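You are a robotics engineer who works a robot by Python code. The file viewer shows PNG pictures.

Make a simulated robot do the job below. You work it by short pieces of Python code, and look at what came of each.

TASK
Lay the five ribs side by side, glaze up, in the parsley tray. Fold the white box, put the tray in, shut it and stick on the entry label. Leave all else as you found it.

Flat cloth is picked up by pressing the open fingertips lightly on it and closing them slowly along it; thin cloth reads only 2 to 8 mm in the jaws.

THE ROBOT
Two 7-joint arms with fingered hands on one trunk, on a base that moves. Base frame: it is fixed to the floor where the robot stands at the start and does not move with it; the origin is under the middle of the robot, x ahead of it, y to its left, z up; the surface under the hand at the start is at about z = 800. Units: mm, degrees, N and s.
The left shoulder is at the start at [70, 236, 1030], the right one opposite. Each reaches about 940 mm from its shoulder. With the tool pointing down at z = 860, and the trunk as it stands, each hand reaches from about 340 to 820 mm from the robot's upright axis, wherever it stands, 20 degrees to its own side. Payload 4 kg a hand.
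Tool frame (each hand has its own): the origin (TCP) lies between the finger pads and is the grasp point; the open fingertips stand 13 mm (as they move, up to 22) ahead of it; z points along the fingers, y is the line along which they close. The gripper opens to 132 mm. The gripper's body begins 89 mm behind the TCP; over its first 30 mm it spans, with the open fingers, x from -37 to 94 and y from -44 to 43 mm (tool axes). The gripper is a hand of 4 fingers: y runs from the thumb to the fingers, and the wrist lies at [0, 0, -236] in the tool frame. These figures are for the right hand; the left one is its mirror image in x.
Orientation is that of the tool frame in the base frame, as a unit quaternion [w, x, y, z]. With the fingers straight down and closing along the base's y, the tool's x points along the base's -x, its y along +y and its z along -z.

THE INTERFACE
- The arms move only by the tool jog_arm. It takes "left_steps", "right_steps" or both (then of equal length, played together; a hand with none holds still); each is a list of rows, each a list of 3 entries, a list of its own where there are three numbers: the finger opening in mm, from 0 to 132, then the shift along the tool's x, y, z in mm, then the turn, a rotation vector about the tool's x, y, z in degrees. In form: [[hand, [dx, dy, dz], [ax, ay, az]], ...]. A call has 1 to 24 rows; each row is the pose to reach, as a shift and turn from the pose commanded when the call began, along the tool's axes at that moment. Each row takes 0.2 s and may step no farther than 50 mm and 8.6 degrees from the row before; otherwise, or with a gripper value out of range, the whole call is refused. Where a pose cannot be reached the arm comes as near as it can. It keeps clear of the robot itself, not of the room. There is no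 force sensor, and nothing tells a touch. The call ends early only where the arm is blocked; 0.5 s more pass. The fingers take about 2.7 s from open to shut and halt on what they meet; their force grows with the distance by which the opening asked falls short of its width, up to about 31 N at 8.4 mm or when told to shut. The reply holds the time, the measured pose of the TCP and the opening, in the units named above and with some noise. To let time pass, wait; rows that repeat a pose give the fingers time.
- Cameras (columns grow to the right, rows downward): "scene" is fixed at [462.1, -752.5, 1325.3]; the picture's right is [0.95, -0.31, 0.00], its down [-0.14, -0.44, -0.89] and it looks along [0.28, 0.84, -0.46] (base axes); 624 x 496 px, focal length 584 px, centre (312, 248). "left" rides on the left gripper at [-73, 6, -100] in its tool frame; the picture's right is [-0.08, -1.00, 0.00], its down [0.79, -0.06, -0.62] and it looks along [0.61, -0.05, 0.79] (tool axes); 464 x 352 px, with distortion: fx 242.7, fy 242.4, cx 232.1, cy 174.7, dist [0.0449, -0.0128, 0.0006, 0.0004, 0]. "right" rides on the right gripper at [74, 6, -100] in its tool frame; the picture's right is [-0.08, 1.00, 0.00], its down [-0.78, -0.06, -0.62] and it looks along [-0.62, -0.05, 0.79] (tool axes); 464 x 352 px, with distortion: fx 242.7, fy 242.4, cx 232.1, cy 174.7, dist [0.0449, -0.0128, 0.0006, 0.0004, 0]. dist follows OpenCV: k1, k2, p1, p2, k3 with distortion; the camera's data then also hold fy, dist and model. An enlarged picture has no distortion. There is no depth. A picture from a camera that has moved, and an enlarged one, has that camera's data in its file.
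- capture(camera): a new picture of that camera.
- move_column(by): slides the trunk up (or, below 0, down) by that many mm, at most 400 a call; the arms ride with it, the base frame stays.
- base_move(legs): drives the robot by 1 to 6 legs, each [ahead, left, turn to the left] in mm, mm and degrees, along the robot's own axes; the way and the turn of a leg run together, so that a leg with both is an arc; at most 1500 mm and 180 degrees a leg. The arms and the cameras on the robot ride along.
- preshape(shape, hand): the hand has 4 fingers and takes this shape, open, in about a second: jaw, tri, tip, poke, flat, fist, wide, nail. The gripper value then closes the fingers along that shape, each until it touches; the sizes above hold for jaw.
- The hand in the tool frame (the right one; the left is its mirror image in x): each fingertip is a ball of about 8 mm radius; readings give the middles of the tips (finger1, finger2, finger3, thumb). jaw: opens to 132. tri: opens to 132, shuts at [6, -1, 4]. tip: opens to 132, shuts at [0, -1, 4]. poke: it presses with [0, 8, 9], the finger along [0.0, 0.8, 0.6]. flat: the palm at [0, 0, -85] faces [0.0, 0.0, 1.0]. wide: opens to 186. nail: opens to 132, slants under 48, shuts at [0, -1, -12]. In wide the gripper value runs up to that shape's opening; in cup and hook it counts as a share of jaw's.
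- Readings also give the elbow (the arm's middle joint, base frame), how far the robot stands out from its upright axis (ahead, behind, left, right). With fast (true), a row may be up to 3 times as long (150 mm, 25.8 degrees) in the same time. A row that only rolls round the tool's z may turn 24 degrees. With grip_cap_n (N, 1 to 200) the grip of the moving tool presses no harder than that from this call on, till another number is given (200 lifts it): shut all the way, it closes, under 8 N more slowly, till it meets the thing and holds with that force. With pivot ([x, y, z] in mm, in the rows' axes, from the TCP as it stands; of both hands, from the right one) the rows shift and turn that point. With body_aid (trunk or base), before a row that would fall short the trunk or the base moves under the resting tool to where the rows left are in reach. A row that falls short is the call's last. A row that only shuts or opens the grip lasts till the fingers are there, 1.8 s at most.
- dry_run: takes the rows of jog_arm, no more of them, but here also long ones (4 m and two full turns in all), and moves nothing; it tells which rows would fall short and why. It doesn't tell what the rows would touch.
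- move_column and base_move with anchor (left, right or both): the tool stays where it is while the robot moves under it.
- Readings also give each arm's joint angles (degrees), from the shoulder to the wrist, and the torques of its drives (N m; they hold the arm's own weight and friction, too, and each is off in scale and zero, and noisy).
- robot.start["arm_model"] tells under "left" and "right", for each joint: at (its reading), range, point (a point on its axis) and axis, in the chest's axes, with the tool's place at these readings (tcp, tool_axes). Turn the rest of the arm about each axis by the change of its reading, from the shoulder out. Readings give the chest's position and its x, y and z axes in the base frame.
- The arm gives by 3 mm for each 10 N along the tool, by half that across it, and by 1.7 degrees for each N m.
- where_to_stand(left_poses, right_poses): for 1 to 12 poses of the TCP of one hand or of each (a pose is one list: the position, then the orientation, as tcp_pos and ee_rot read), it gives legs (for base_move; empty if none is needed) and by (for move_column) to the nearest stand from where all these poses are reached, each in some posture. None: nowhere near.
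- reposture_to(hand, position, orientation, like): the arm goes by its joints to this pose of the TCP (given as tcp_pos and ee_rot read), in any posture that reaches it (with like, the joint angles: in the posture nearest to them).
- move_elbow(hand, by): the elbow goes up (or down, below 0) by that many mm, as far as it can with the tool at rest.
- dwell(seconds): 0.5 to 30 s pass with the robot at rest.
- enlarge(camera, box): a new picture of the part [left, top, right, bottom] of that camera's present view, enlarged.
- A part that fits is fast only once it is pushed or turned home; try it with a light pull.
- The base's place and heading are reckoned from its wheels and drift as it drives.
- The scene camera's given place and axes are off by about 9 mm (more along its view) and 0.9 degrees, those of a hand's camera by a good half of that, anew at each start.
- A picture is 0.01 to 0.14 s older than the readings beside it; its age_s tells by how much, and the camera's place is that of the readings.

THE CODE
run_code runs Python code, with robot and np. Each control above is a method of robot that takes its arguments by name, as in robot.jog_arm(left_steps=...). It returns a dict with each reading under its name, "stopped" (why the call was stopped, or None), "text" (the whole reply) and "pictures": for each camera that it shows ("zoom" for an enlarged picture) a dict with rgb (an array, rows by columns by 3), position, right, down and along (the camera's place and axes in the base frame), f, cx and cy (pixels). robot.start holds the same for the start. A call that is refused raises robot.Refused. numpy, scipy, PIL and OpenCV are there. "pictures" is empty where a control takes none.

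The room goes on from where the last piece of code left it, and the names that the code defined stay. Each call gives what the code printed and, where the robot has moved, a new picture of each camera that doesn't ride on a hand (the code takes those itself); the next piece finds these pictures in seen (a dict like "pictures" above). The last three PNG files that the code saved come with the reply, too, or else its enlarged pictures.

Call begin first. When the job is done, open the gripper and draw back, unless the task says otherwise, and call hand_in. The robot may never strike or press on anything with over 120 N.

Request:
begin()

```text
The code runs in /workdir/runs/start0.
time: 0.0
left_tcp_pos: [390.1, 292.2, 1002.0]
left_ee_rot: [-0.001, 0.0, 1.0, 0.001]
left_opening: 131.8
left_shape: jaw
left_fingertips: [[-23.4, 74.2, 4.4], [-0.1, 73.7, 5.2], [22.6, 74.6, 4.5], [0.3, -76.7, 3.9]]
left_joint angles: [169.2, 44.1, -136.9, 120.1, -83.8, 50.8, -124.3]
left_joint torques: [9.55, -8.55, 5.91, -5.85, 0.02, 0.15, -0.16]
left_elbow: [142.4, 462.0, 1286.0]
right_tcp_pos: [537.1, -92.9, 1034.0]
right_ee_rot: [-0.001, 0.0, 1.0, -0.001]
right_opening: 131.9
right_shape: jaw
right_fingertips: [[22.7, 74.3, 4.9], [-0.7, 73.4, 4.5], [-22.7, 73.8, 5.6], [0.2, -76.1, 4.1]]
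right_joint angles: [145.0, 7.5, -125.7, 77.0, -83.7, 57.8, 54.5]
right_joint torques: [16.37, 2.37, 4.2, -5.51, 0.08, 0.18, -0.25]
right_elbow: [283.1, -256.0, 1306.6]
trunk travel left (down, up): [-509.0, 431.0]
robot x, y, heading: [0.3, -1.0, 0.1]
stands out: [593.0, 288.0, 545.0, 335.0]
chest position: [2.6, 0.8, 1030.0]
chest axes: [[1.0, 0.0, -0.0029], [0.0, 1.0, -0.001], [0.0029, 0.001, 1.0]]
at 0 s; pictures: scene
```

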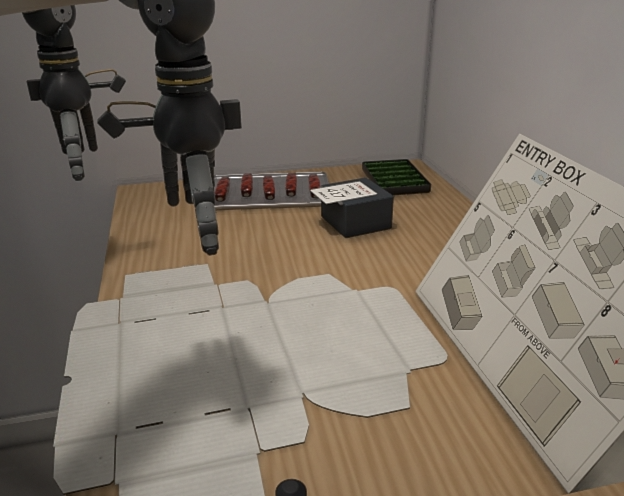

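```python
from PIL import Image
import json
print(robot.start.keys())
print({k:v for k,v in robot.start.items() if k not in ('pictures','text')})
def save(p,name,scale=1):
    im=Image.fromarray(p['rgb'].astype(np.uint8))
    if scale!=1: im=im.resize((int(im.width*scale),int(im.height*scale)),Image.LANCZOS)
    im.save(name)
r=robot.enlarge(camera='scene',box=[410,120,624,496]); save(r['pictures']['zoom'],'z1.png')
print({k:v for k,v in r['pictures']['zoom'].items() if k!='rgb'}, r['pictures']['zoom']['rgb'].shape)
r=robot.capture(camera='left'); save(r['pictures']['left'],'l.png',2)
r=robot.capture(camera='right'); save(r['pictures']['right'],'r.png',2)
print(r['text'])
```

```text
dict_keys(['stopped', 'text', 'time', 'left_tcp_pos', 'left_ee_rot', 'left_opening', 'left_shape', 'left_fingertips', 'left_joint angles', 'left_joint torques', 'left_elbow', 'right_tcp_pos', 'right_ee_rot', 'right_opening', 'right_shape', 'right_fingertips', 'right_joint angles', 'right_joint torques', 'right_elbow', 'trunk travel left (down, up)', 'robot x, y, heading', 'stands out', 'chest position', 'chest axes', 'pictures', 'arm_model'])
{'stopped': None, 'time': 0.0, 'left_tcp_pos': [390.1, 292.2, 1002.0], 'left_ee_rot': [-0.001, 0.0, 1.0, 0.001], 'left_opening': 131.8, 'left_shape': 'jaw', 'left_fingertips': [[-23.4, 74.2, 4.4], [-0.1, 73.7, 5.2], [22.6, 74.6, 4.5], [0.3, -76.7, 3.9]], 'left_joint angles': [169.2, 44.1, -136.9, 120.1, -83.8, 50.8, -124.3], 'left_joint torques': [9.55, -8.55, 5.91, -5.85, 0.02, 0.15, -0.16], 'left_elbow': [142.4, 462.0, 1286.0], 'right_tcp_pos': [537.1, -92.9, 1034.0], 'right_ee_rot': [-0.001, 0.0, 1.0, -0.001], 'right_opening': 131.9, 'right_shape': 'jaw', 'right_fingertips': [[22.7, 74.3, 4.9], [-0.7, 73.4, 4.5], [-22.7, 73.8, 5.6], [0.2, -76.1, 4.1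]], 'right_joint angles': [145.0, 7.5, -125.7, 77.0, -83.7, 57.8, 54.5], 'right_joint torques': [16.37, 2.37, 4.2, -5.51, 0.08, 0.18, -0.25], 'right_elbow': [283.1, -256.0, 1306.6], 'trunk travel left (down, up)': [-509.0, 431.0], 'robot x, y, heading': [0.3, -1.0, 0.1], 'stands out': [593.0, 288.0, 545.0, 335.0], 'chest position': [2.6, 0.8, 1030.0], 'chest axes': [[1.0, 0.0, -0.0029], [0.0, 1.0, -0.001], [0.0029, 0.001, 1.0]], 'arm_model': {'left': {'at': [169.22, 44.12, -136.89, 120.11, -83.78, 50.79, -124.28], 'range': [[-66.0, 170.0], [-23.0, 147.0], [-147.0, 147.0], [2.0, 144.0], [-84.0, 84.0], [-115.0, 115.0], [-172.0, 172.0]], 'point': [[67.0, 161.2, 0.6], [67.0, 234.5, 0.7], [80.8, 307.0, 74.3], [138.3, 460.6, 256.5], [331.1, 255.1, 262.2], [381.5, 289.4, 212.9], [381.8, 289.5, 157.9]], 'axis': [[0.0, -1.0, -0.001], [-0.9829, -0.0002, 0.1843], [-0.1323, -0.6955, -0.7063], [0.5781, 0.5247, -0.6249], [-0.5184, -0.3553, -0.7778], [-0.5638, 0.8259, -0.0015], [-0.0048, -0.0014, 1.0]], 'slides': [False, False, False, False, False, False, False], 'tcp': [382.7, 289.7, -23.4], 'tool_axes': [[-1.0, -0.0007, -0.0048], [-0.0007, 1.0, 0.0014], [0.0048, 0.0014, -1.0]]}, 'right': {'at': [145.04, 7.54, -125.7, 77.0, -83.7, 57.82, 54.5], 'range': [[-66.0, 170.0], [-23.0, 147.0], [-147.0, 147.0], [2.0, 144.0], [-84.0, 84.0], [-115.0, 115.0], [-172.0, 172.0]], 'point': [[67.0, -163.3, 0.3], [67.0, -236.5, 0.2], [126.0, -250.3, 85.1], [280.5, -257.1, 275.3], [477.1, -55.3, 286.4], [531.3, -93.9, 244.8], [531.5, -93.9, 189.8]], 'axis': [[0.0, -1.0, -0.001], [0.8212, 0.0006, -0.5707], [0.5657, -0.132, 0.814], [-0.6231, 0.578, 0.5268], [0.4298, -0.3097, 0.8481], [0.5811, 0.8139, 0.0028], [0.0043, 0.0003, -1.0]], 'slides': [False, False, False, False, False, False, False], 'tcp': [532.3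, -93.8, 8.5], 'tool_axes': [[-1.0, 0.0004, -0.0043], [0.0004, 1.0, 0.0003], [0.0043, 0.0003, -1.0]]}}}
{'position': array([ 462.1, -752.5, 1325.3]), 'right': array([ 0.9505, -0.3107,  0.    ]), 'down': array([-0.1425, -0.4358, -0.8887]), 'along': array([ 0.2762,  0.8447, -0.4585]), 'f': 770.5, 'cx': 212.4, 'cy': 168.9, 'age_s': 0.071} (496, 624, 3)
taken
at 0 s; pictures: z1.png, l.png, r.png
```

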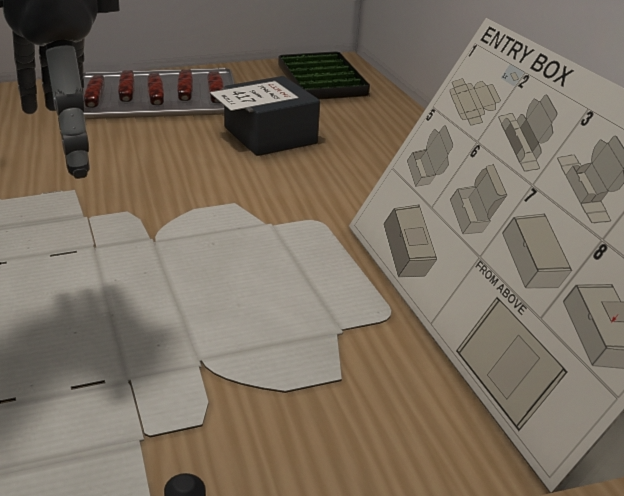

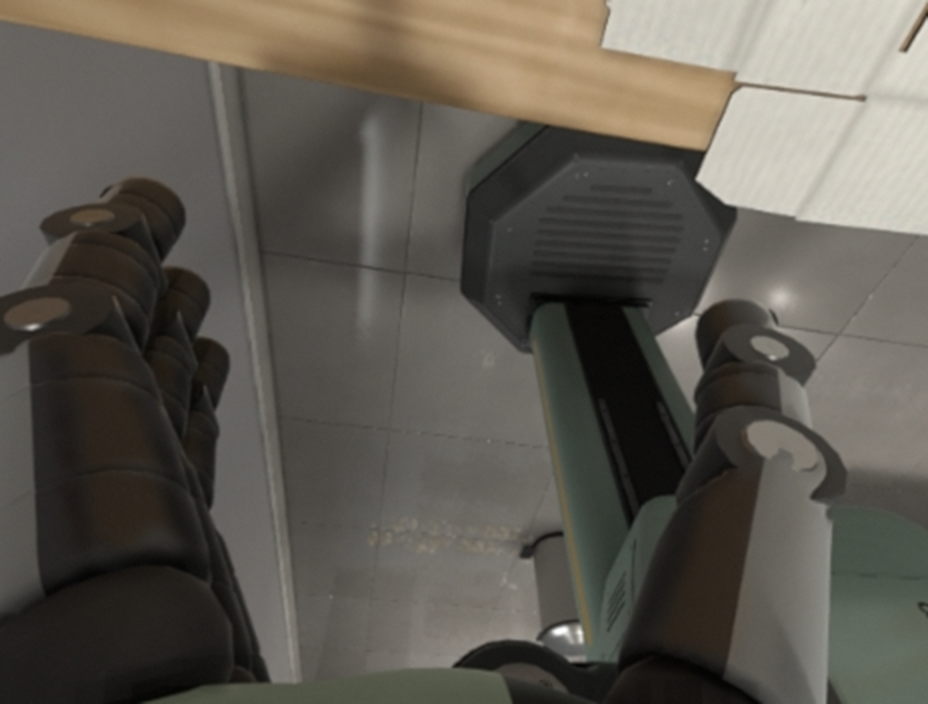

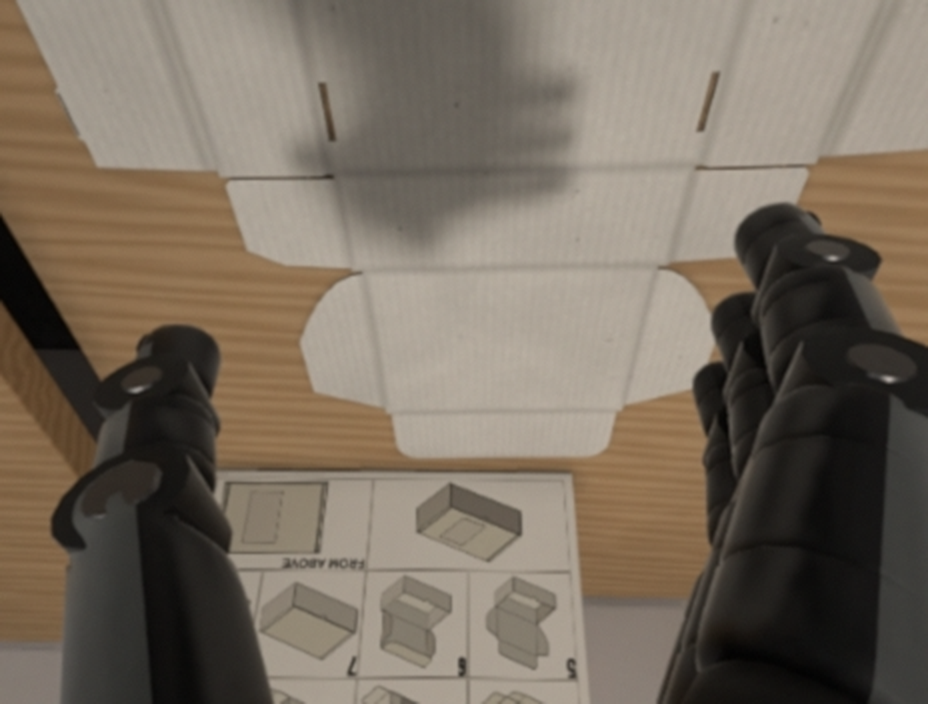

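```python
def zoom(cam,box,name,scale=1.5):
    r=robot.enlarge(camera=cam,box=box); p=r['pictures']['zoom']; save(p,name,scale); return p
zoom('scene',[470,140,624,262],'z1.png',2)
zoom('scene',[430,200,584,322],'z2.png',2)
zoom('scene',[470,270,624,450],'z3.png',2)
```

```text
at 0 s; pictures: z1.png, z2.png, z3.png
```

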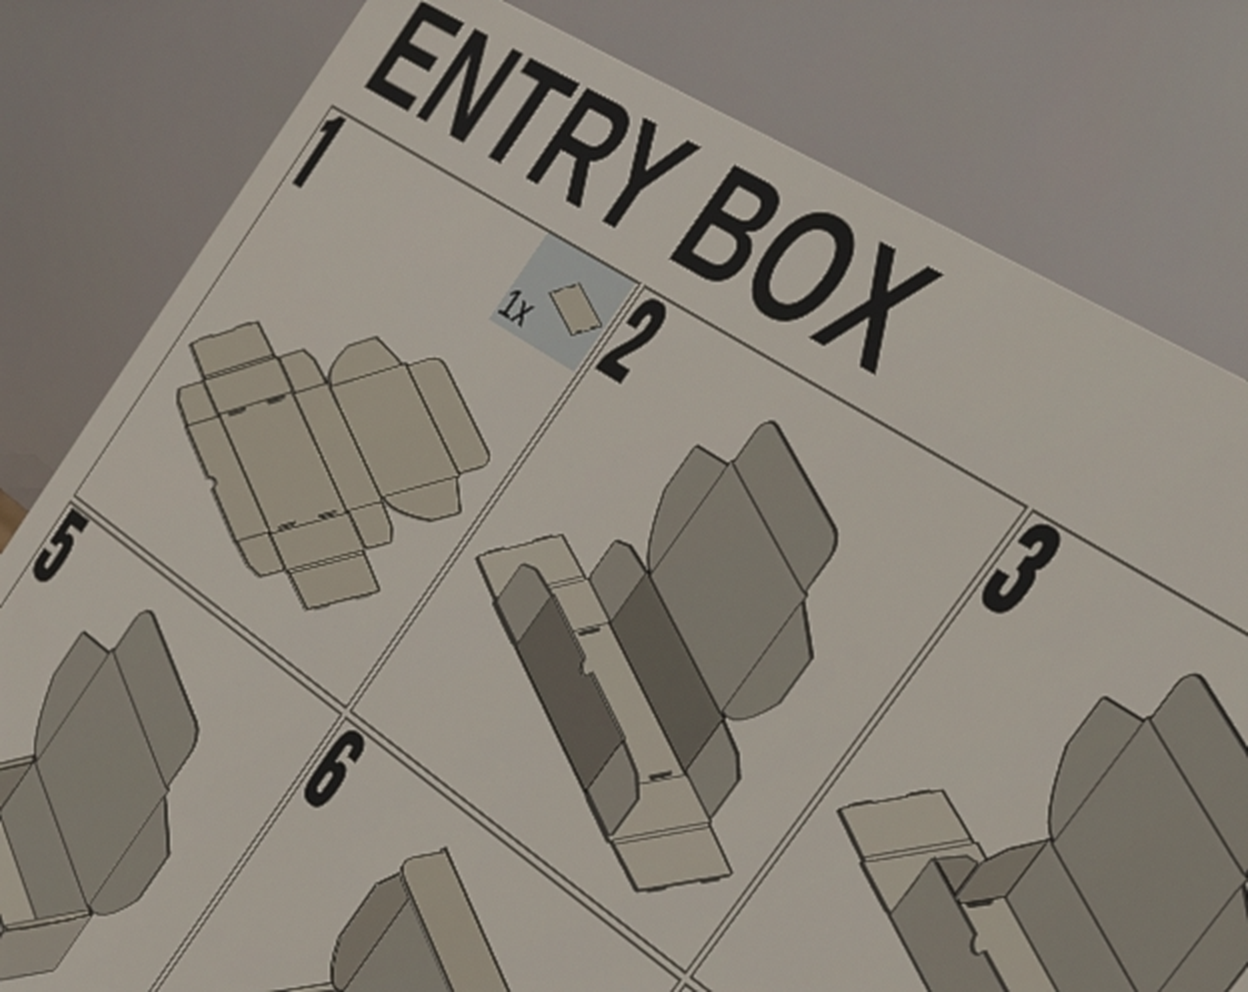

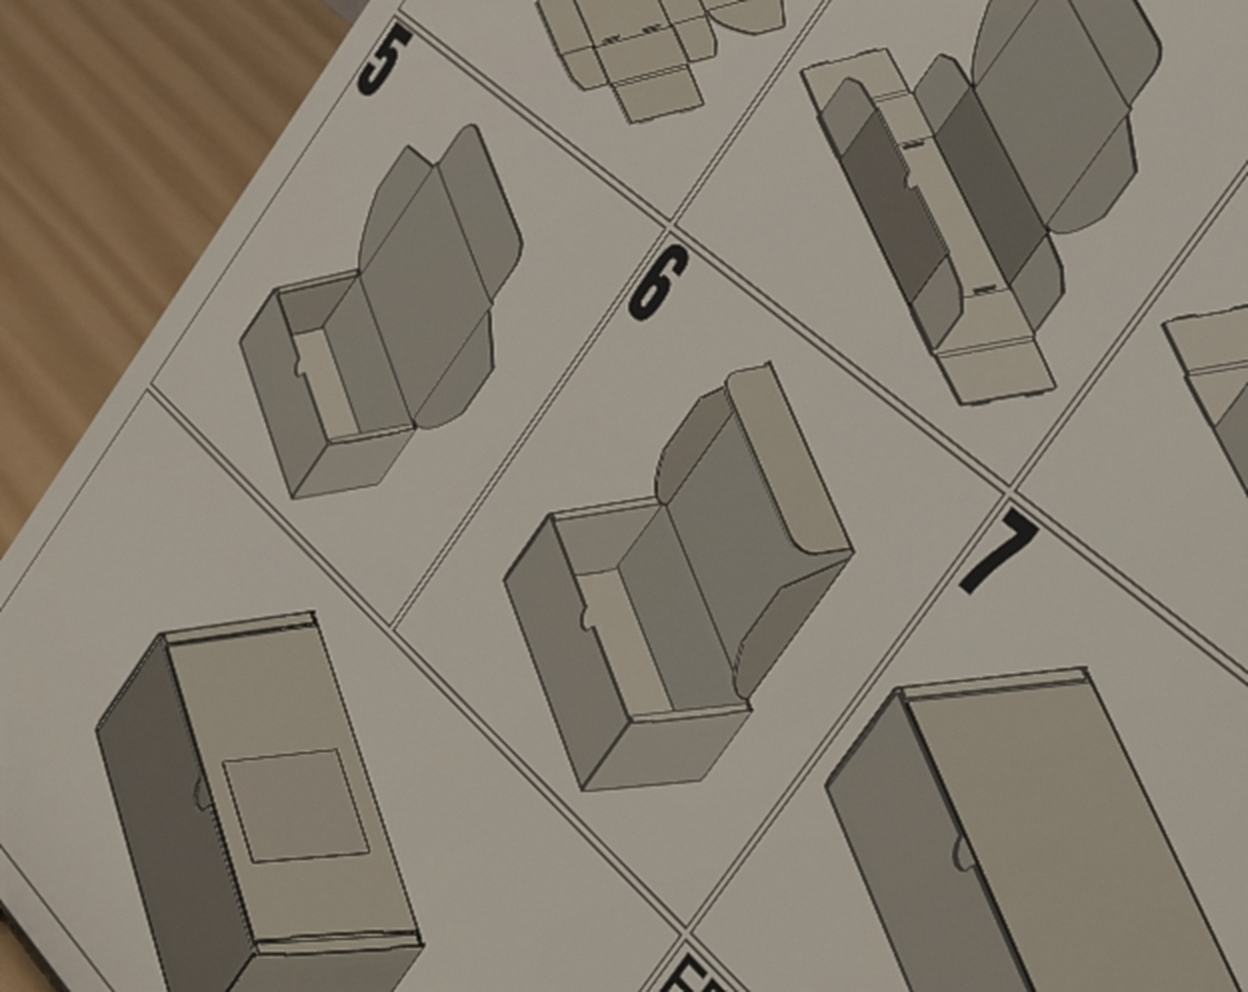

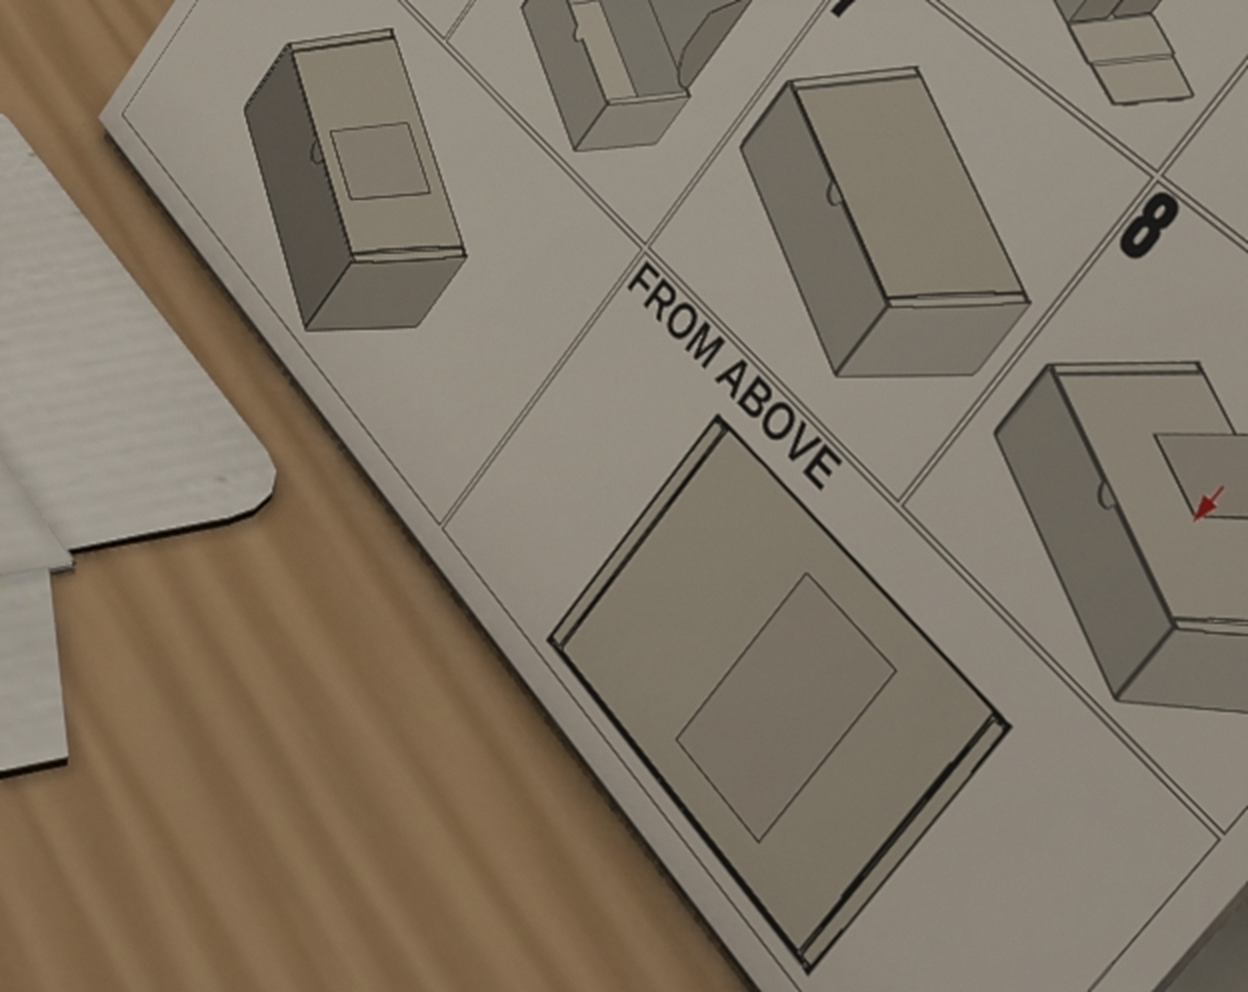

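```python
zoom('scene',[205,140,335,240],'z1.png',2)
zoom('scene',[305,140,445,250],'z2.png',2)
zoom('scene',[40,240,360,496],'z3.png',2)
```

```text
at 0 s; pictures: z1.png, z2.png, z3.png
```

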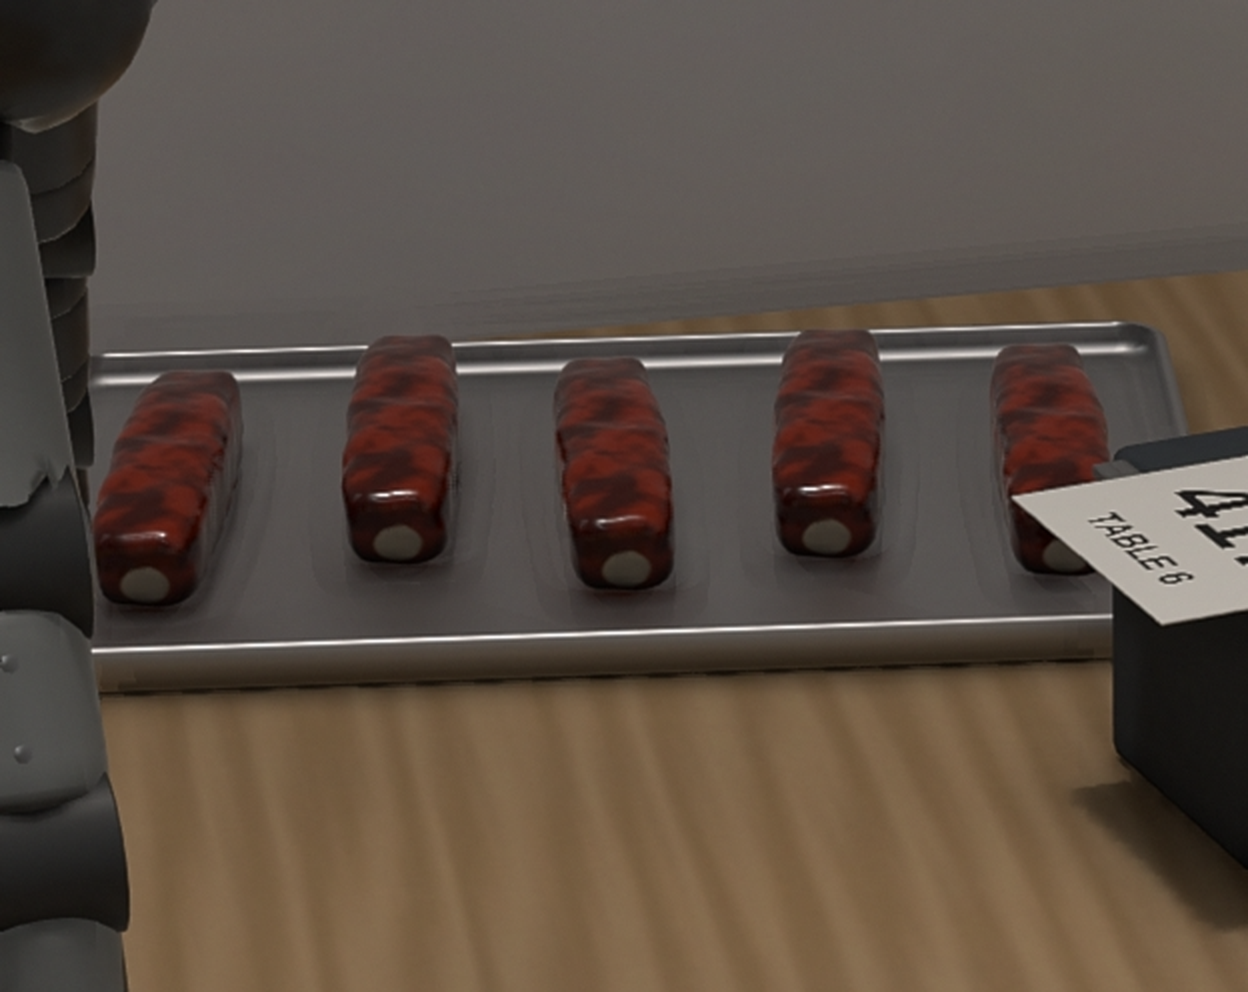

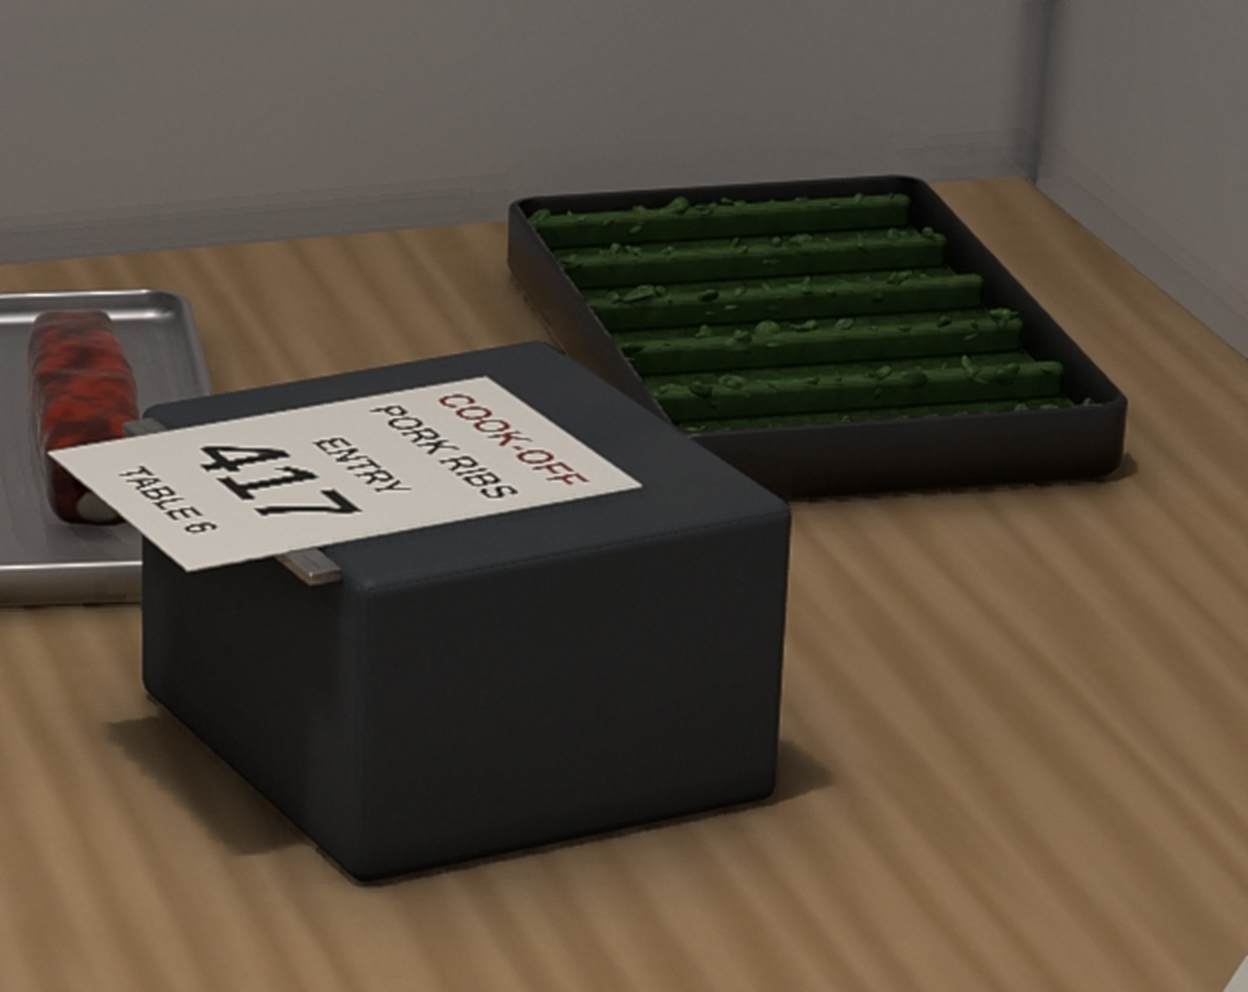

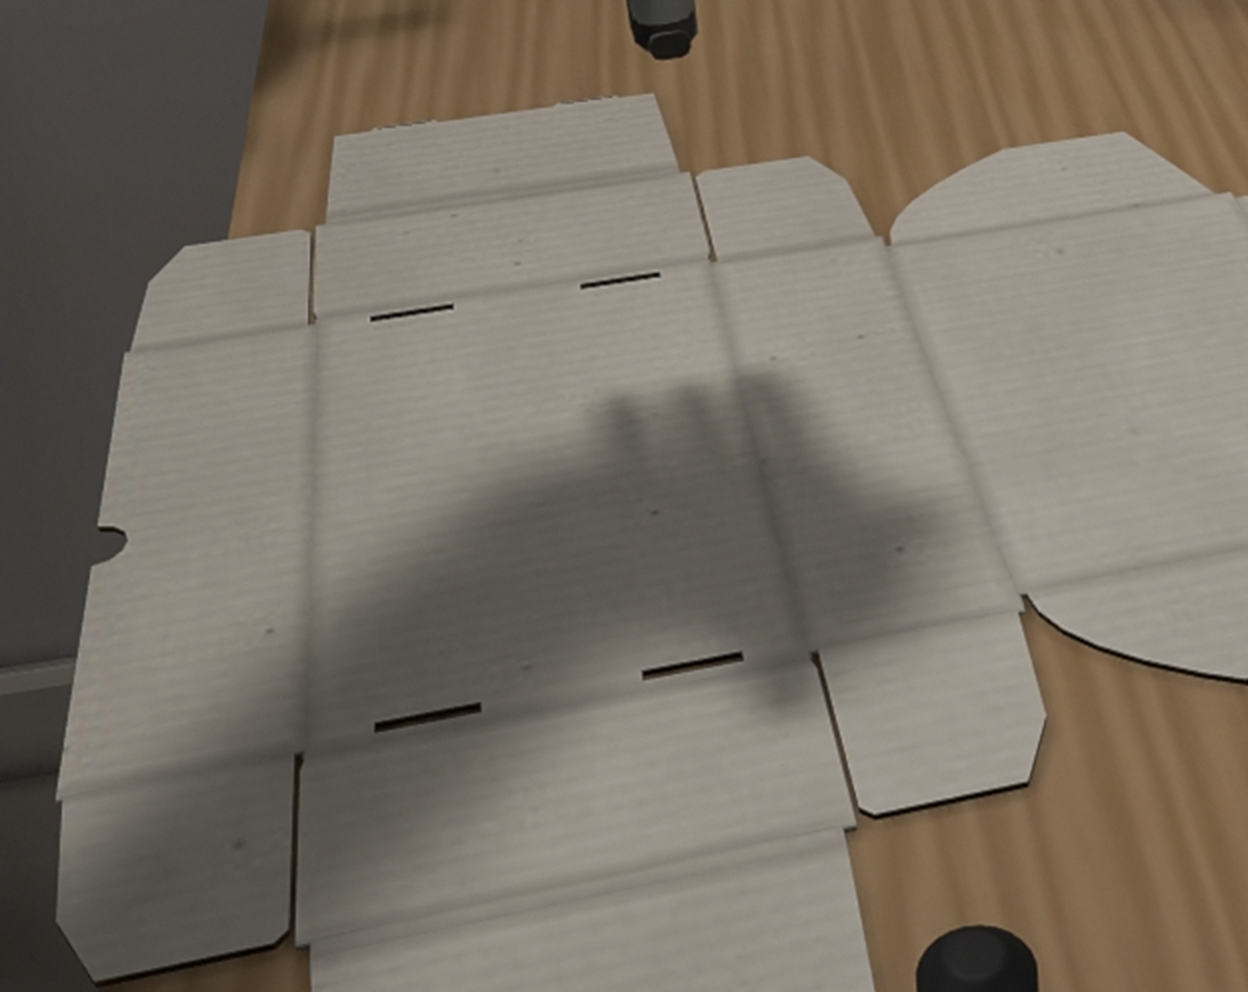

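```python
import cv2
from scipy.spatial.transform import Rotation as Rot
np.set_printoptions(precision=1,suppress=True,linewidth=150)
def ray(p,u,v):
    if 'dist' in p and p.get('dist') is not None:
        K=np.array([[p['f'],0,p['cx']],[0,p.get('fy',p['f']),p['cy']],[0,0,1.]])
        x,y=cv2.undistortPoints(np.array([[[u,v]]],float),K,np.array(p['dist'],float))[0,0]
    else:
        x,y=(u-p['cx'])/p['f'],(v-p['cy'])/p['f']
    d=np.array(p['along'])+x*np.array(p['right'])+y*np.array(p['down'])
    return np.array(p['position'],float),d/np.linalg.norm(d)
def onz(p,u,v,z=800,s=1):
    o,d=ray(p,(u+.5)/s-.5,(v+.5)/s-.5); return o+d*(z-o[2])/d[2]
def proj(p,X,s=1):
    X=np.atleast_2d(np.array(X,float))-np.array(p['position'])
    c=np.stack([X@np.array(p['right']),X@np.array(p['down']),X@np.array(p['along'])],1)
    x,y=c[:,0]/c[:,2],c[:,1]/c[:,2]
    if 'dist' in p and p.get('dist') is not None:
        k1,k2,p1,p2,k3=p['dist']; r2=x*x+y*y; k=1+k1*r2+k2*r2*r2+k3*r2**3
        x,y=x*k+2*p1*x*y+p2*(r2+2*x*x), y*k+p1*(r2+2*y*y)+2*p2*x*y
    return (np.stack([x*p['f']+p['cx'],y*p.get('fy',p['f'])+p['cy']],1)+.5)*s-.5
def tri(obs):
    A=np.zeros((3,3));b=np.zeros(3);L=[]
    for p,u,v,s in obs:
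        o,d=ray(p,(u+.5)/s-.5,(v+.5)/s-.5); M=np.eye(3)-np.outer(d,d);A+=M;b+=M@o;L.append((M,o))
    X=np.linalg.solve(A,b); return X,[round(float(np.linalg.norm(M@(X-o))),1) for M,o in L]
S=robot.start['pictures']['scene']
print({k:v for k,v in S.items() if k!='rgb'})
for n,(u,v) in dict(base_FL=(121,323),base_BL=(223,308),base_BR=(250,408),base_FR=(116,434),front_L=(76,331),front_R=(55,445),lidL=(269,302),lidR=(303,395),tuckL=(400,288),tuckR=(447,362),innerL1=(125,274),innerL2=(208,264),table1=(119,184),table2=(101,298),table3=(420,160),boardL=(416,291),boardR=(572,490),pan1=(215,208),pan2=(320,205),disp1=(345,237),disp2=(393,228),disp3=(321,216),tray1=(362,170),tray2=(431,192),tray3=(383,195),blk=(291,487)).items():
    print(n,onz(S,u,v))
r=robot.capture(camera='right');print({k:v for k,v in r['pictures']['right'].items() if k!='rgb'})
```

```text
{'position': array([ 462.1, -752.5, 1325.3]), 'right': array([ 1. , -0.3,  0. ]), 'down': array([-0.1, -0.4, -0.9]), 'along': array([ 0.3,  0.8, -0.5]), 'f': 584.1, 'cx': 312.0, 'cy': 248.0, 'age_s': 0.071}
base_FL [413.6  64.3 800. ]
base_BL [573.6  57.  800. ]
base_BR [ 564.1 -185.   800. ]
base_FR [ 399.7 -178.5  800. ]
front_L [347.   63.4 800. ]
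front_R [ 330.4 -174.4  800. ]
lidL [649.7  51.3 800. ]
lidR [ 635.9 -182.8  800. ]
tuckL [876.4  24.3 800. ]
tuckR [ 851.2 -180.7  800. ]
innerL1 [425.8 222.9 800. ]
innerL2 [574.2 213.7 800. ]
table1 [429.7 695.  800. ]
table2 [384.1 151.2 800. ]
table3 [1228.2  627.7  800. ]
boardL [898.2   6.8 800. ]
boardR [ 868.9 -418.4  800. ]
pan1 [631.3 471.  800. ]
pan2 [862.6 413.5 800. ]
disp1 [857.6 240.8 800. ]
disp2 [968.8 249.5 800. ]
disp3 [844.9 354.7 800. ]
tray1 [1044.2  602.1  800. ]
tray2 [1142.5  405.9  800. ]
tray3 [1024.7  424.3  800. ]
blk [ 579.5 -319.6  800. ]
{'position': array([ 465. ,  -86.5, 1135. ]), 'right': array([ 0.1,  1. , -0. ]), 'down': array([ 0.8, -0.1,  0.6]), 'along': array([ 0.6, -0. , -0.8]), 'f': 242.7, 'cx': 232.1, 'cy': 174.7, 'fy': 242.4, 'dist': array([ 0., -0.,  0.,  0.,  0.]), 'model': 'radial', 'age_s': 0.034}
at 0 s; pictures: none, as the robot has not moved
```

```python
np.set_printoptions(precision=3,suppress=True,linewidth=150)
def q2R(q): return Rot.from_quat([q[1],q[2],q[3],q[0]])
def R2q(R):
    x,y,z,w=R.as_quat(); return [float(w),float(x),float(y),float(z)]
def U(v): v=np.array(v,float); return v/np.linalg.norm(v)
def frame(z,y):
    z=U(z); y=np.array(y,float); y=U(y-z*(y@z)); return Rot.from_matrix(np.stack([np.cross(y,z),y,z],1))
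def Rz(a): return Rot.from_euler('z',a,degrees=True)
def Ry(a): return Rot.from_euler('y',a,degrees=True)
def Rx(a): return Rot.from_euler('x',a,degrees=True)
DOWN=frame([0,0,-1],[0,1,0])
cmd={}; last={'r':robot.start}
def sync(r,hands=('left','right'),op=False):
    for h in hands:
        o=cmd[h][2] if (h in cmd and not op) else min(132,max(0,r[h+'_opening']))
        cmd[h]=[np.array(r[h+'_tcp_pos'],float),q2R(r[h+'_ee_rot']),o]
    last['r']=r
sync(robot.start)
cmd['left'][2]=132;cmd['right'][2]=132
def st(r=None):
    r=r or last['r']
    for h in ('left','right'):
        p=np.array(r[h+'_tcp_pos']);R=q2R(r[h+'_ee_rot'])
        print(h,p,'err',np.round(p-cmd[h][0],1),'rerr',np.round(np.degrees((R*cmd[h][1].inv()).as_rotvec()),1),'open',r[h+'_opening'],'q',np.round(r[h+'_joint angles']).astype(int).tolist(),'elb',np.round(r[h+'_elbow']).astype(int).tolist())
    print('t',r['time'],'base',r['robot x, y, heading'],'chest',r['chest position'])
def slerp(R0,R1,t): return R0*Rot.from_rotvec((R0.inv()*R1).as_rotvec()*t)
def fill(h,wps):
    out=[];p,R,o=cmd[h]
    for w in wps:
        w=list(w)+[None]*(3-len(w))
        p=p if w[0] is None else np.array(w[0],float); R=R if w[1] is None else w[1]; o=o if w[2] is None else w[2]
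        out.append((p,R,o))
    return out
def plan(left=None,right=None,step=30,rstep=7):
    W={h:fill(h,w) for h,w in (('left',left),('right',right)) if w}
    n=max(len(w) for w in W.values())
    for h in W: W[h]=W[h]+[W[h][-1]]*(n-len(W[h]))
    rows={h:[] for h in W}; cur={h:cmd[h] for h in W}
    for i in range(n):
        k=1
        for h in W:
            k=max(k,int(np.ceil(np.linalg.norm(W[h][i][0]-cur[h][0])/step-1e-6)),int(np.ceil(np.degrees((cur[h][1].inv()*W[h][i][1]).magnitude())/rstep-1e-6)))
        for h in W:
            a,b=cur[h],W[h][i]
            for j in range(1,k+1):
                t=j/k; rows[h].append((a[0]+(b[0]-a[0])*t,slerp(a[1],b[1],t),a[2]+(b[2]-a[2])*t))
            cur[h]=b
    return rows
def rel(h,rows):
    p0,R0,_=cmd[h]
    return [[float(o),[float(x) for x in R0.inv().apply(p-p0)],[float(x) for x in np.degrees((R0.inv()*R).as_rotvec())]] for p,R,o in rows]
def go(left=None,right=None,step=30,rstep=7,quiet=False,**kw):
    rows=plan(left,right,step,rstep); n=len(next(iter(rows.values())))
    for i in range(0,n,24):
        a={h+'_steps':rel(h,rows[h][i:i+24]) for h in rows}
        r=robot.jog_arm(**a,**kw); last['r']=r
        for h in rows: cmd[h]=list(rows[h][i:i+24][-1])
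        if r['stopped']:
            print('STOPPED',r['stopped']); print(r['text'][:600]); st(r); sync(r,list(rows)); return False
        head=r['text'].split('time:')[0].strip()
        if head and not quiet and head not in ('done',): print('msg:',head[:400])
    if not quiet: st(r)
    return True
def dry(left=None,right=None):
    a={h+'_steps':rel(h,fill(h,w)) for h,w in (('left',left),('right',right)) if w}
    r=robot.dry_run(**a); print(r['text'].split('time:')[0][:900]); return r
def cap(cam,name=None,scale=2):
    p=robot.capture(camera=cam)['pictures'][cam]
    if name: save(p,name,scale)
    return p
AM=robot.start['arm_model']
def fk(h,q):
    m=AM[h]; R=np.eye(3); t=np.zeros(3); pts=[]; axs=[]
    for i in range(7):
        a=U(m['axis'][i]);pt=np.array(m['point'][i])
        pts.append(R@pt+t); axs.append(R@a)
        Ri=Rot.from_rotvec(a*np.radians(q[i]-m['at'][i])).as_matrix()
        t=R@(pt-Ri@pt)+t; R=R@Ri
    T=np.array(m['tool_axes']).T
    return R@np.array(m['tcp'])+t, R@T, np.array(pts), np.array(axs)
from scipy.optimize import least_squares
def ik(h,p,R,chest=None,heading=None,q0=None,n=12,seed=0):
    r=last['r']
    chest=np.array(r['chest position'] if chest is None else chest,float); heading=r['robot x, y, heading'][2] if heading is None else heading
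    C=Rz(heading); pl=C.inv().apply(np.array(p,float)-chest); Rl=(C.inv()*R)
    rg=np.array(AM[h]['range']); mid=rg.mean(1); half=(rg[:,1]-rg[:,0])/2
    def f(q):
        pp,RR,_,_=fk(h,q)
        return np.r_[pp-pl,(Rot.from_matrix(RR)*Rl.inv()).as_rotvec()*300,3*((q-mid)/half)**5]
    rng=np.random.default_rng(seed); out=[]
    for k in range(n):
        s=np.clip(q0,rg[:,0]+1,rg[:,1]-1) if (q0 is not None and k==0) else mid+half*rng.uniform(-.8,.8,7)
        o=least_squares(f,s,bounds=(rg[:,0],rg[:,1]),max_nfev=60)
        e=np.linalg.norm(o.fun[:6])
        if e<3:
            el=C.apply(fk(h,o.x)[2][3])+chest
            if not any(np.abs(o.x-x[0]).max()<8 for x in out): out.append((np.round(o.x),round(float((half-np.abs(o.x-mid)).min())),np.round(el)))
    return out
print(fk('left',robot.start['left_joint angles'])[:2])
r=dry(left=[([450,350,1050],Rz(-90)*DOWN),([500,400,1050],Rz(-180)*DOWN)])
r=dry(left=[([450,350,1050],Rz(90)*DOWN),([500,400,1050],Rz(179)*DOWN)])
for s in ik('left',[550,400,1050],Rz(180)*DOWN): print(s)
```

```text
(array([382.651, 289.768, -23.489]), array([[-1.   , -0.001,  0.004],
       [-0.001,  1.   ,  0.002],
       [-0.004,  0.002, -1.   ]]))
left hand would fall short: row 1, 2 (row 1: joint 1, 5 at its end (1 is at the shoulder); short by 64.0 mm and 60.0 degrees; another posture of the arm reaches the last pose; with body_aid the robot looks for a place from which the rows are in reach)
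left fingertips at the last pose, as now bent (base frame): [[474.0, 325.0, 1047.0], [497.0, 325.0, 1047.0], [520.0, 325.0, 1047.0], [497.0, 475.0, 1048.0]]
left hand would fall short: row 1, 2 (row 1: joint 1, 5 at its end (1 is at the shoulder); short by 64.0 mm and 60.0 degrees; another posture of the arm reaches the last pose; with body_aid the robot looks for a place from which the rows are in reach)
left fingertips at the last pose, as now bent (base frame): [[473.0, 325.0, 1047.0], [496.0, 325.0, 1047.0], [519.0, 324.0, 1047.0], [498.0, 475.0, 1048.0]]
at 0 s; pictures: scene
```

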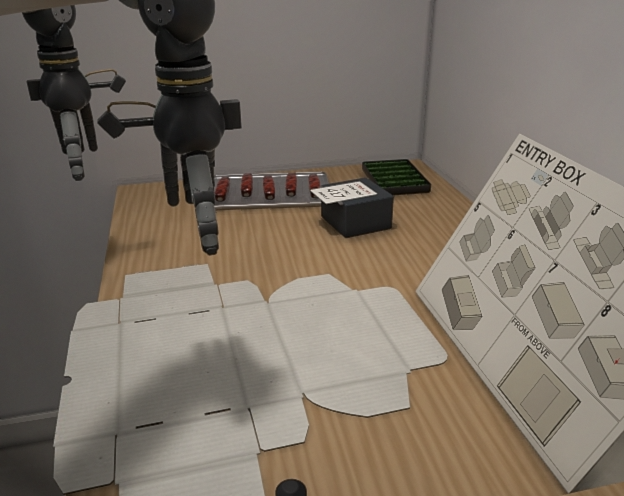

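```python
for cz in (1030,1150,1250,1350,1450):
    for yaw in (0,90,180,-90):
        s=ik('left',[550,300,830],Rz(yaw)*DOWN,chest=[0,0,cz],n=5)
        s.sort(key=lambda x:-x[1])
        print(cz,yaw,s[:1])
```

```text
1030 0 [(array([134., -20., 139.,  99.,  53.,  36., -73.]), 3, array([ 321.,  136., 1248.]))]
1030 90 [(array([-48., 142.,  44.,  97., -69.,  30., -39.]), 5, array([ 295.,  430., 1207.]))]
1030 180 [(array([-48., 142.,  44.,  97., -69.,  30.,  51.]), 5, array([ 295.,  430., 1207.]))]
1030 -90 [(array([ 129.,   40., -131.,   96.,  -73.,   28.,  140.]), 11, array([ 299.,  438., 1193.]))]
1150 0 [(array([120., -20., 141.,  99.,  48.,  23., -74.]), 3, array([ 366.,  136., 1299.]))]
1150 90 [(array([-60., 142.,  40.,  97., -57.,  20., -35.]), 5, array([ 327.,  431., 1274.]))]
1150 180 [(array([-60., 142.,  40.,  97., -57.,  20.,  55.]), 5, array([ 327.,  431., 1274.]))]
1150 -90 [(array([ 110.,   43., -123.,   95.,  -70.,   13.,  139.]), 14, array([ 326.,  455., 1228.]))]
1250 0 [(array([106., -20., 139.,  92.,  46.,  14., -71.]), 3, array([ 394.,  138., 1322.]))]
1250 90 [(array([106., -20., 139.,  92.,  46.,  14.,  19.]), 3, array([ 394.,  138., 1322.]))]
1250 180 []
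1250 -90 [(array([  93.,   43., -115.,   88.,  -67.,    3.,  135.]), 17, array([ 338.,  453., 1252.]))]
1350 0 [(array([  17.,    3.,    3.,   84.,   12., -101.,   74.]), 14, array([ 196.,  258., 1028.]))]
1350 90 [(array([ 90., -19., 134.,  80.,  47.,   7.,  26.]), 4, array([ 403.,  145., 1331.]))]
1350 180 [(array([  16.,    3.,    6.,   84.,    5., -101., -101.]), 14, array([ 195.,  254., 1027.]))]
1350 -90 [(array([  75.,   40., -105.,   76.,  -63.,   -5.,  126.]), 21, array([ 340.,  437., 1272.]))]
1450 0 [(array([ 18.,   6.,   8.,  65., -30., -84., 110.]), 29, array([ 206.,  277., 1134.]))]
1450 90 [(array([ 55.,  33., -83.,  56., -62., -16., -73.]), 22, array([ 321.,  398., 1276.]))]
1450 180 [(array([ 21.,  10.,   5.,  61., -47., -80., -52.]), 33, array([ 219.,  298., 1144.]))]
1450 -90 [(array([ 59.,  33., -93.,  57., -59., -11., 112.]), 25, array([ 330.,  398., 1291.]))]
at 0 s; pictures: none, as the robot has not moved
```

```python
r=robot.move_column(by=300); sync(r); st(r); print(r['text'][:200])
pr=cap('right','r.png'); pl=cap('left','l.png')
```

```text
left [ 388.7  292.9 1302.2] err [0. 0. 0.] rerr [0. 0. 0.] open 131.8 q [169, 44, -137, 120, -84, 51, -124] elb [139, 462, 1583]
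right [ 538.7  -91.4 1335.5] err [0. 0. 0.] rerr [0. 0. 0.] open 131.9 q [145, 7, -126, 77, -84, 58, 54] elb [285, -254, 1603]
t 4.2 base [0.3, -1.0, 0.1] chest [4.9, 1.6, 1327.5]
time: 4.2
left_tcp_pos: [388.7, 292.9, 1302.2]
left_ee_rot: [-0.001, 0.0, 1.0, 0.0]
left_opening: 131.8
left_shape: jaw
left_fingertips: [[-23.4, 74.2, 4.4], [-0.1, 73.7, 5.2], [22.6, 74.6, 4.5], [0.3
at 4 s; pictures: scene, r.png, l.png
```

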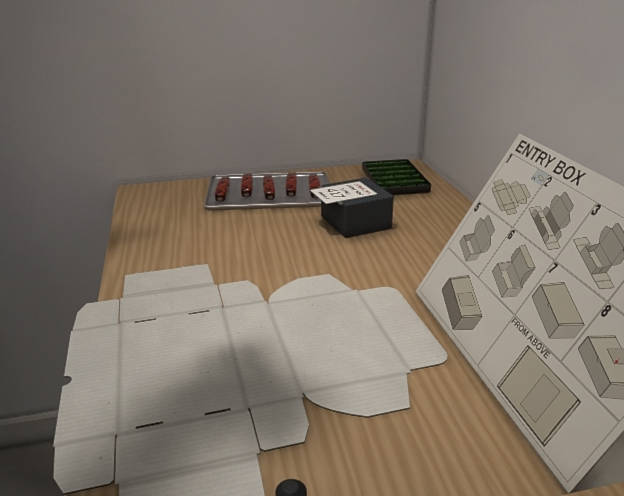

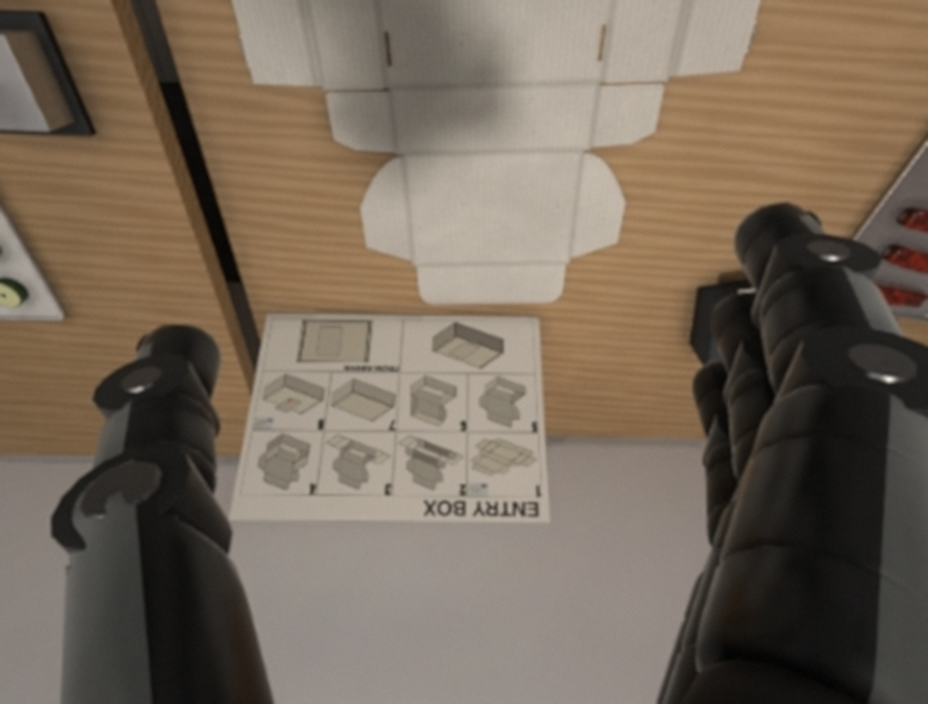

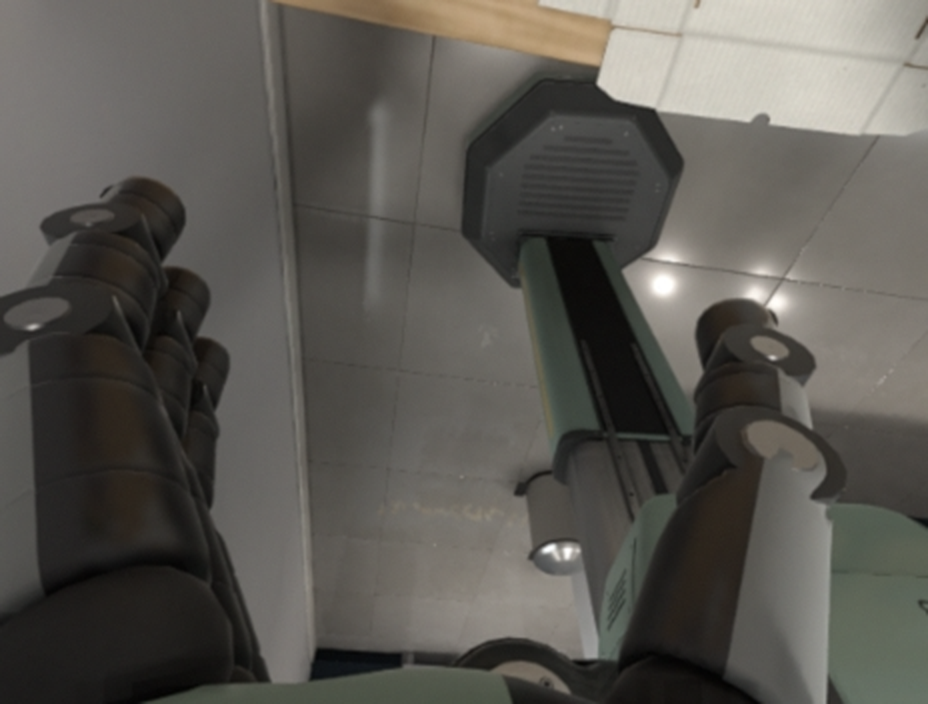

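```python
def zoomr(cam,box,name,scale=2.5):
    p=robot.enlarge(camera=cam,box=box)['pictures']['zoom']
    im=Image.fromarray(p['rgb'][::-1,::-1].astype(np.uint8)); im.resize((int(im.width*scale),int(im.height*scale)),Image.LANCZOS).save(name); return p
zoomr('right',[190,180,280,255],'z1.png');zoomr('right',[115,180,205,255],'z2.png');zoomr('right',[0,0,150,200],'z3.png',2)
```

```text
at 4 s; pictures: z1.png, z2.png, z3.png
```

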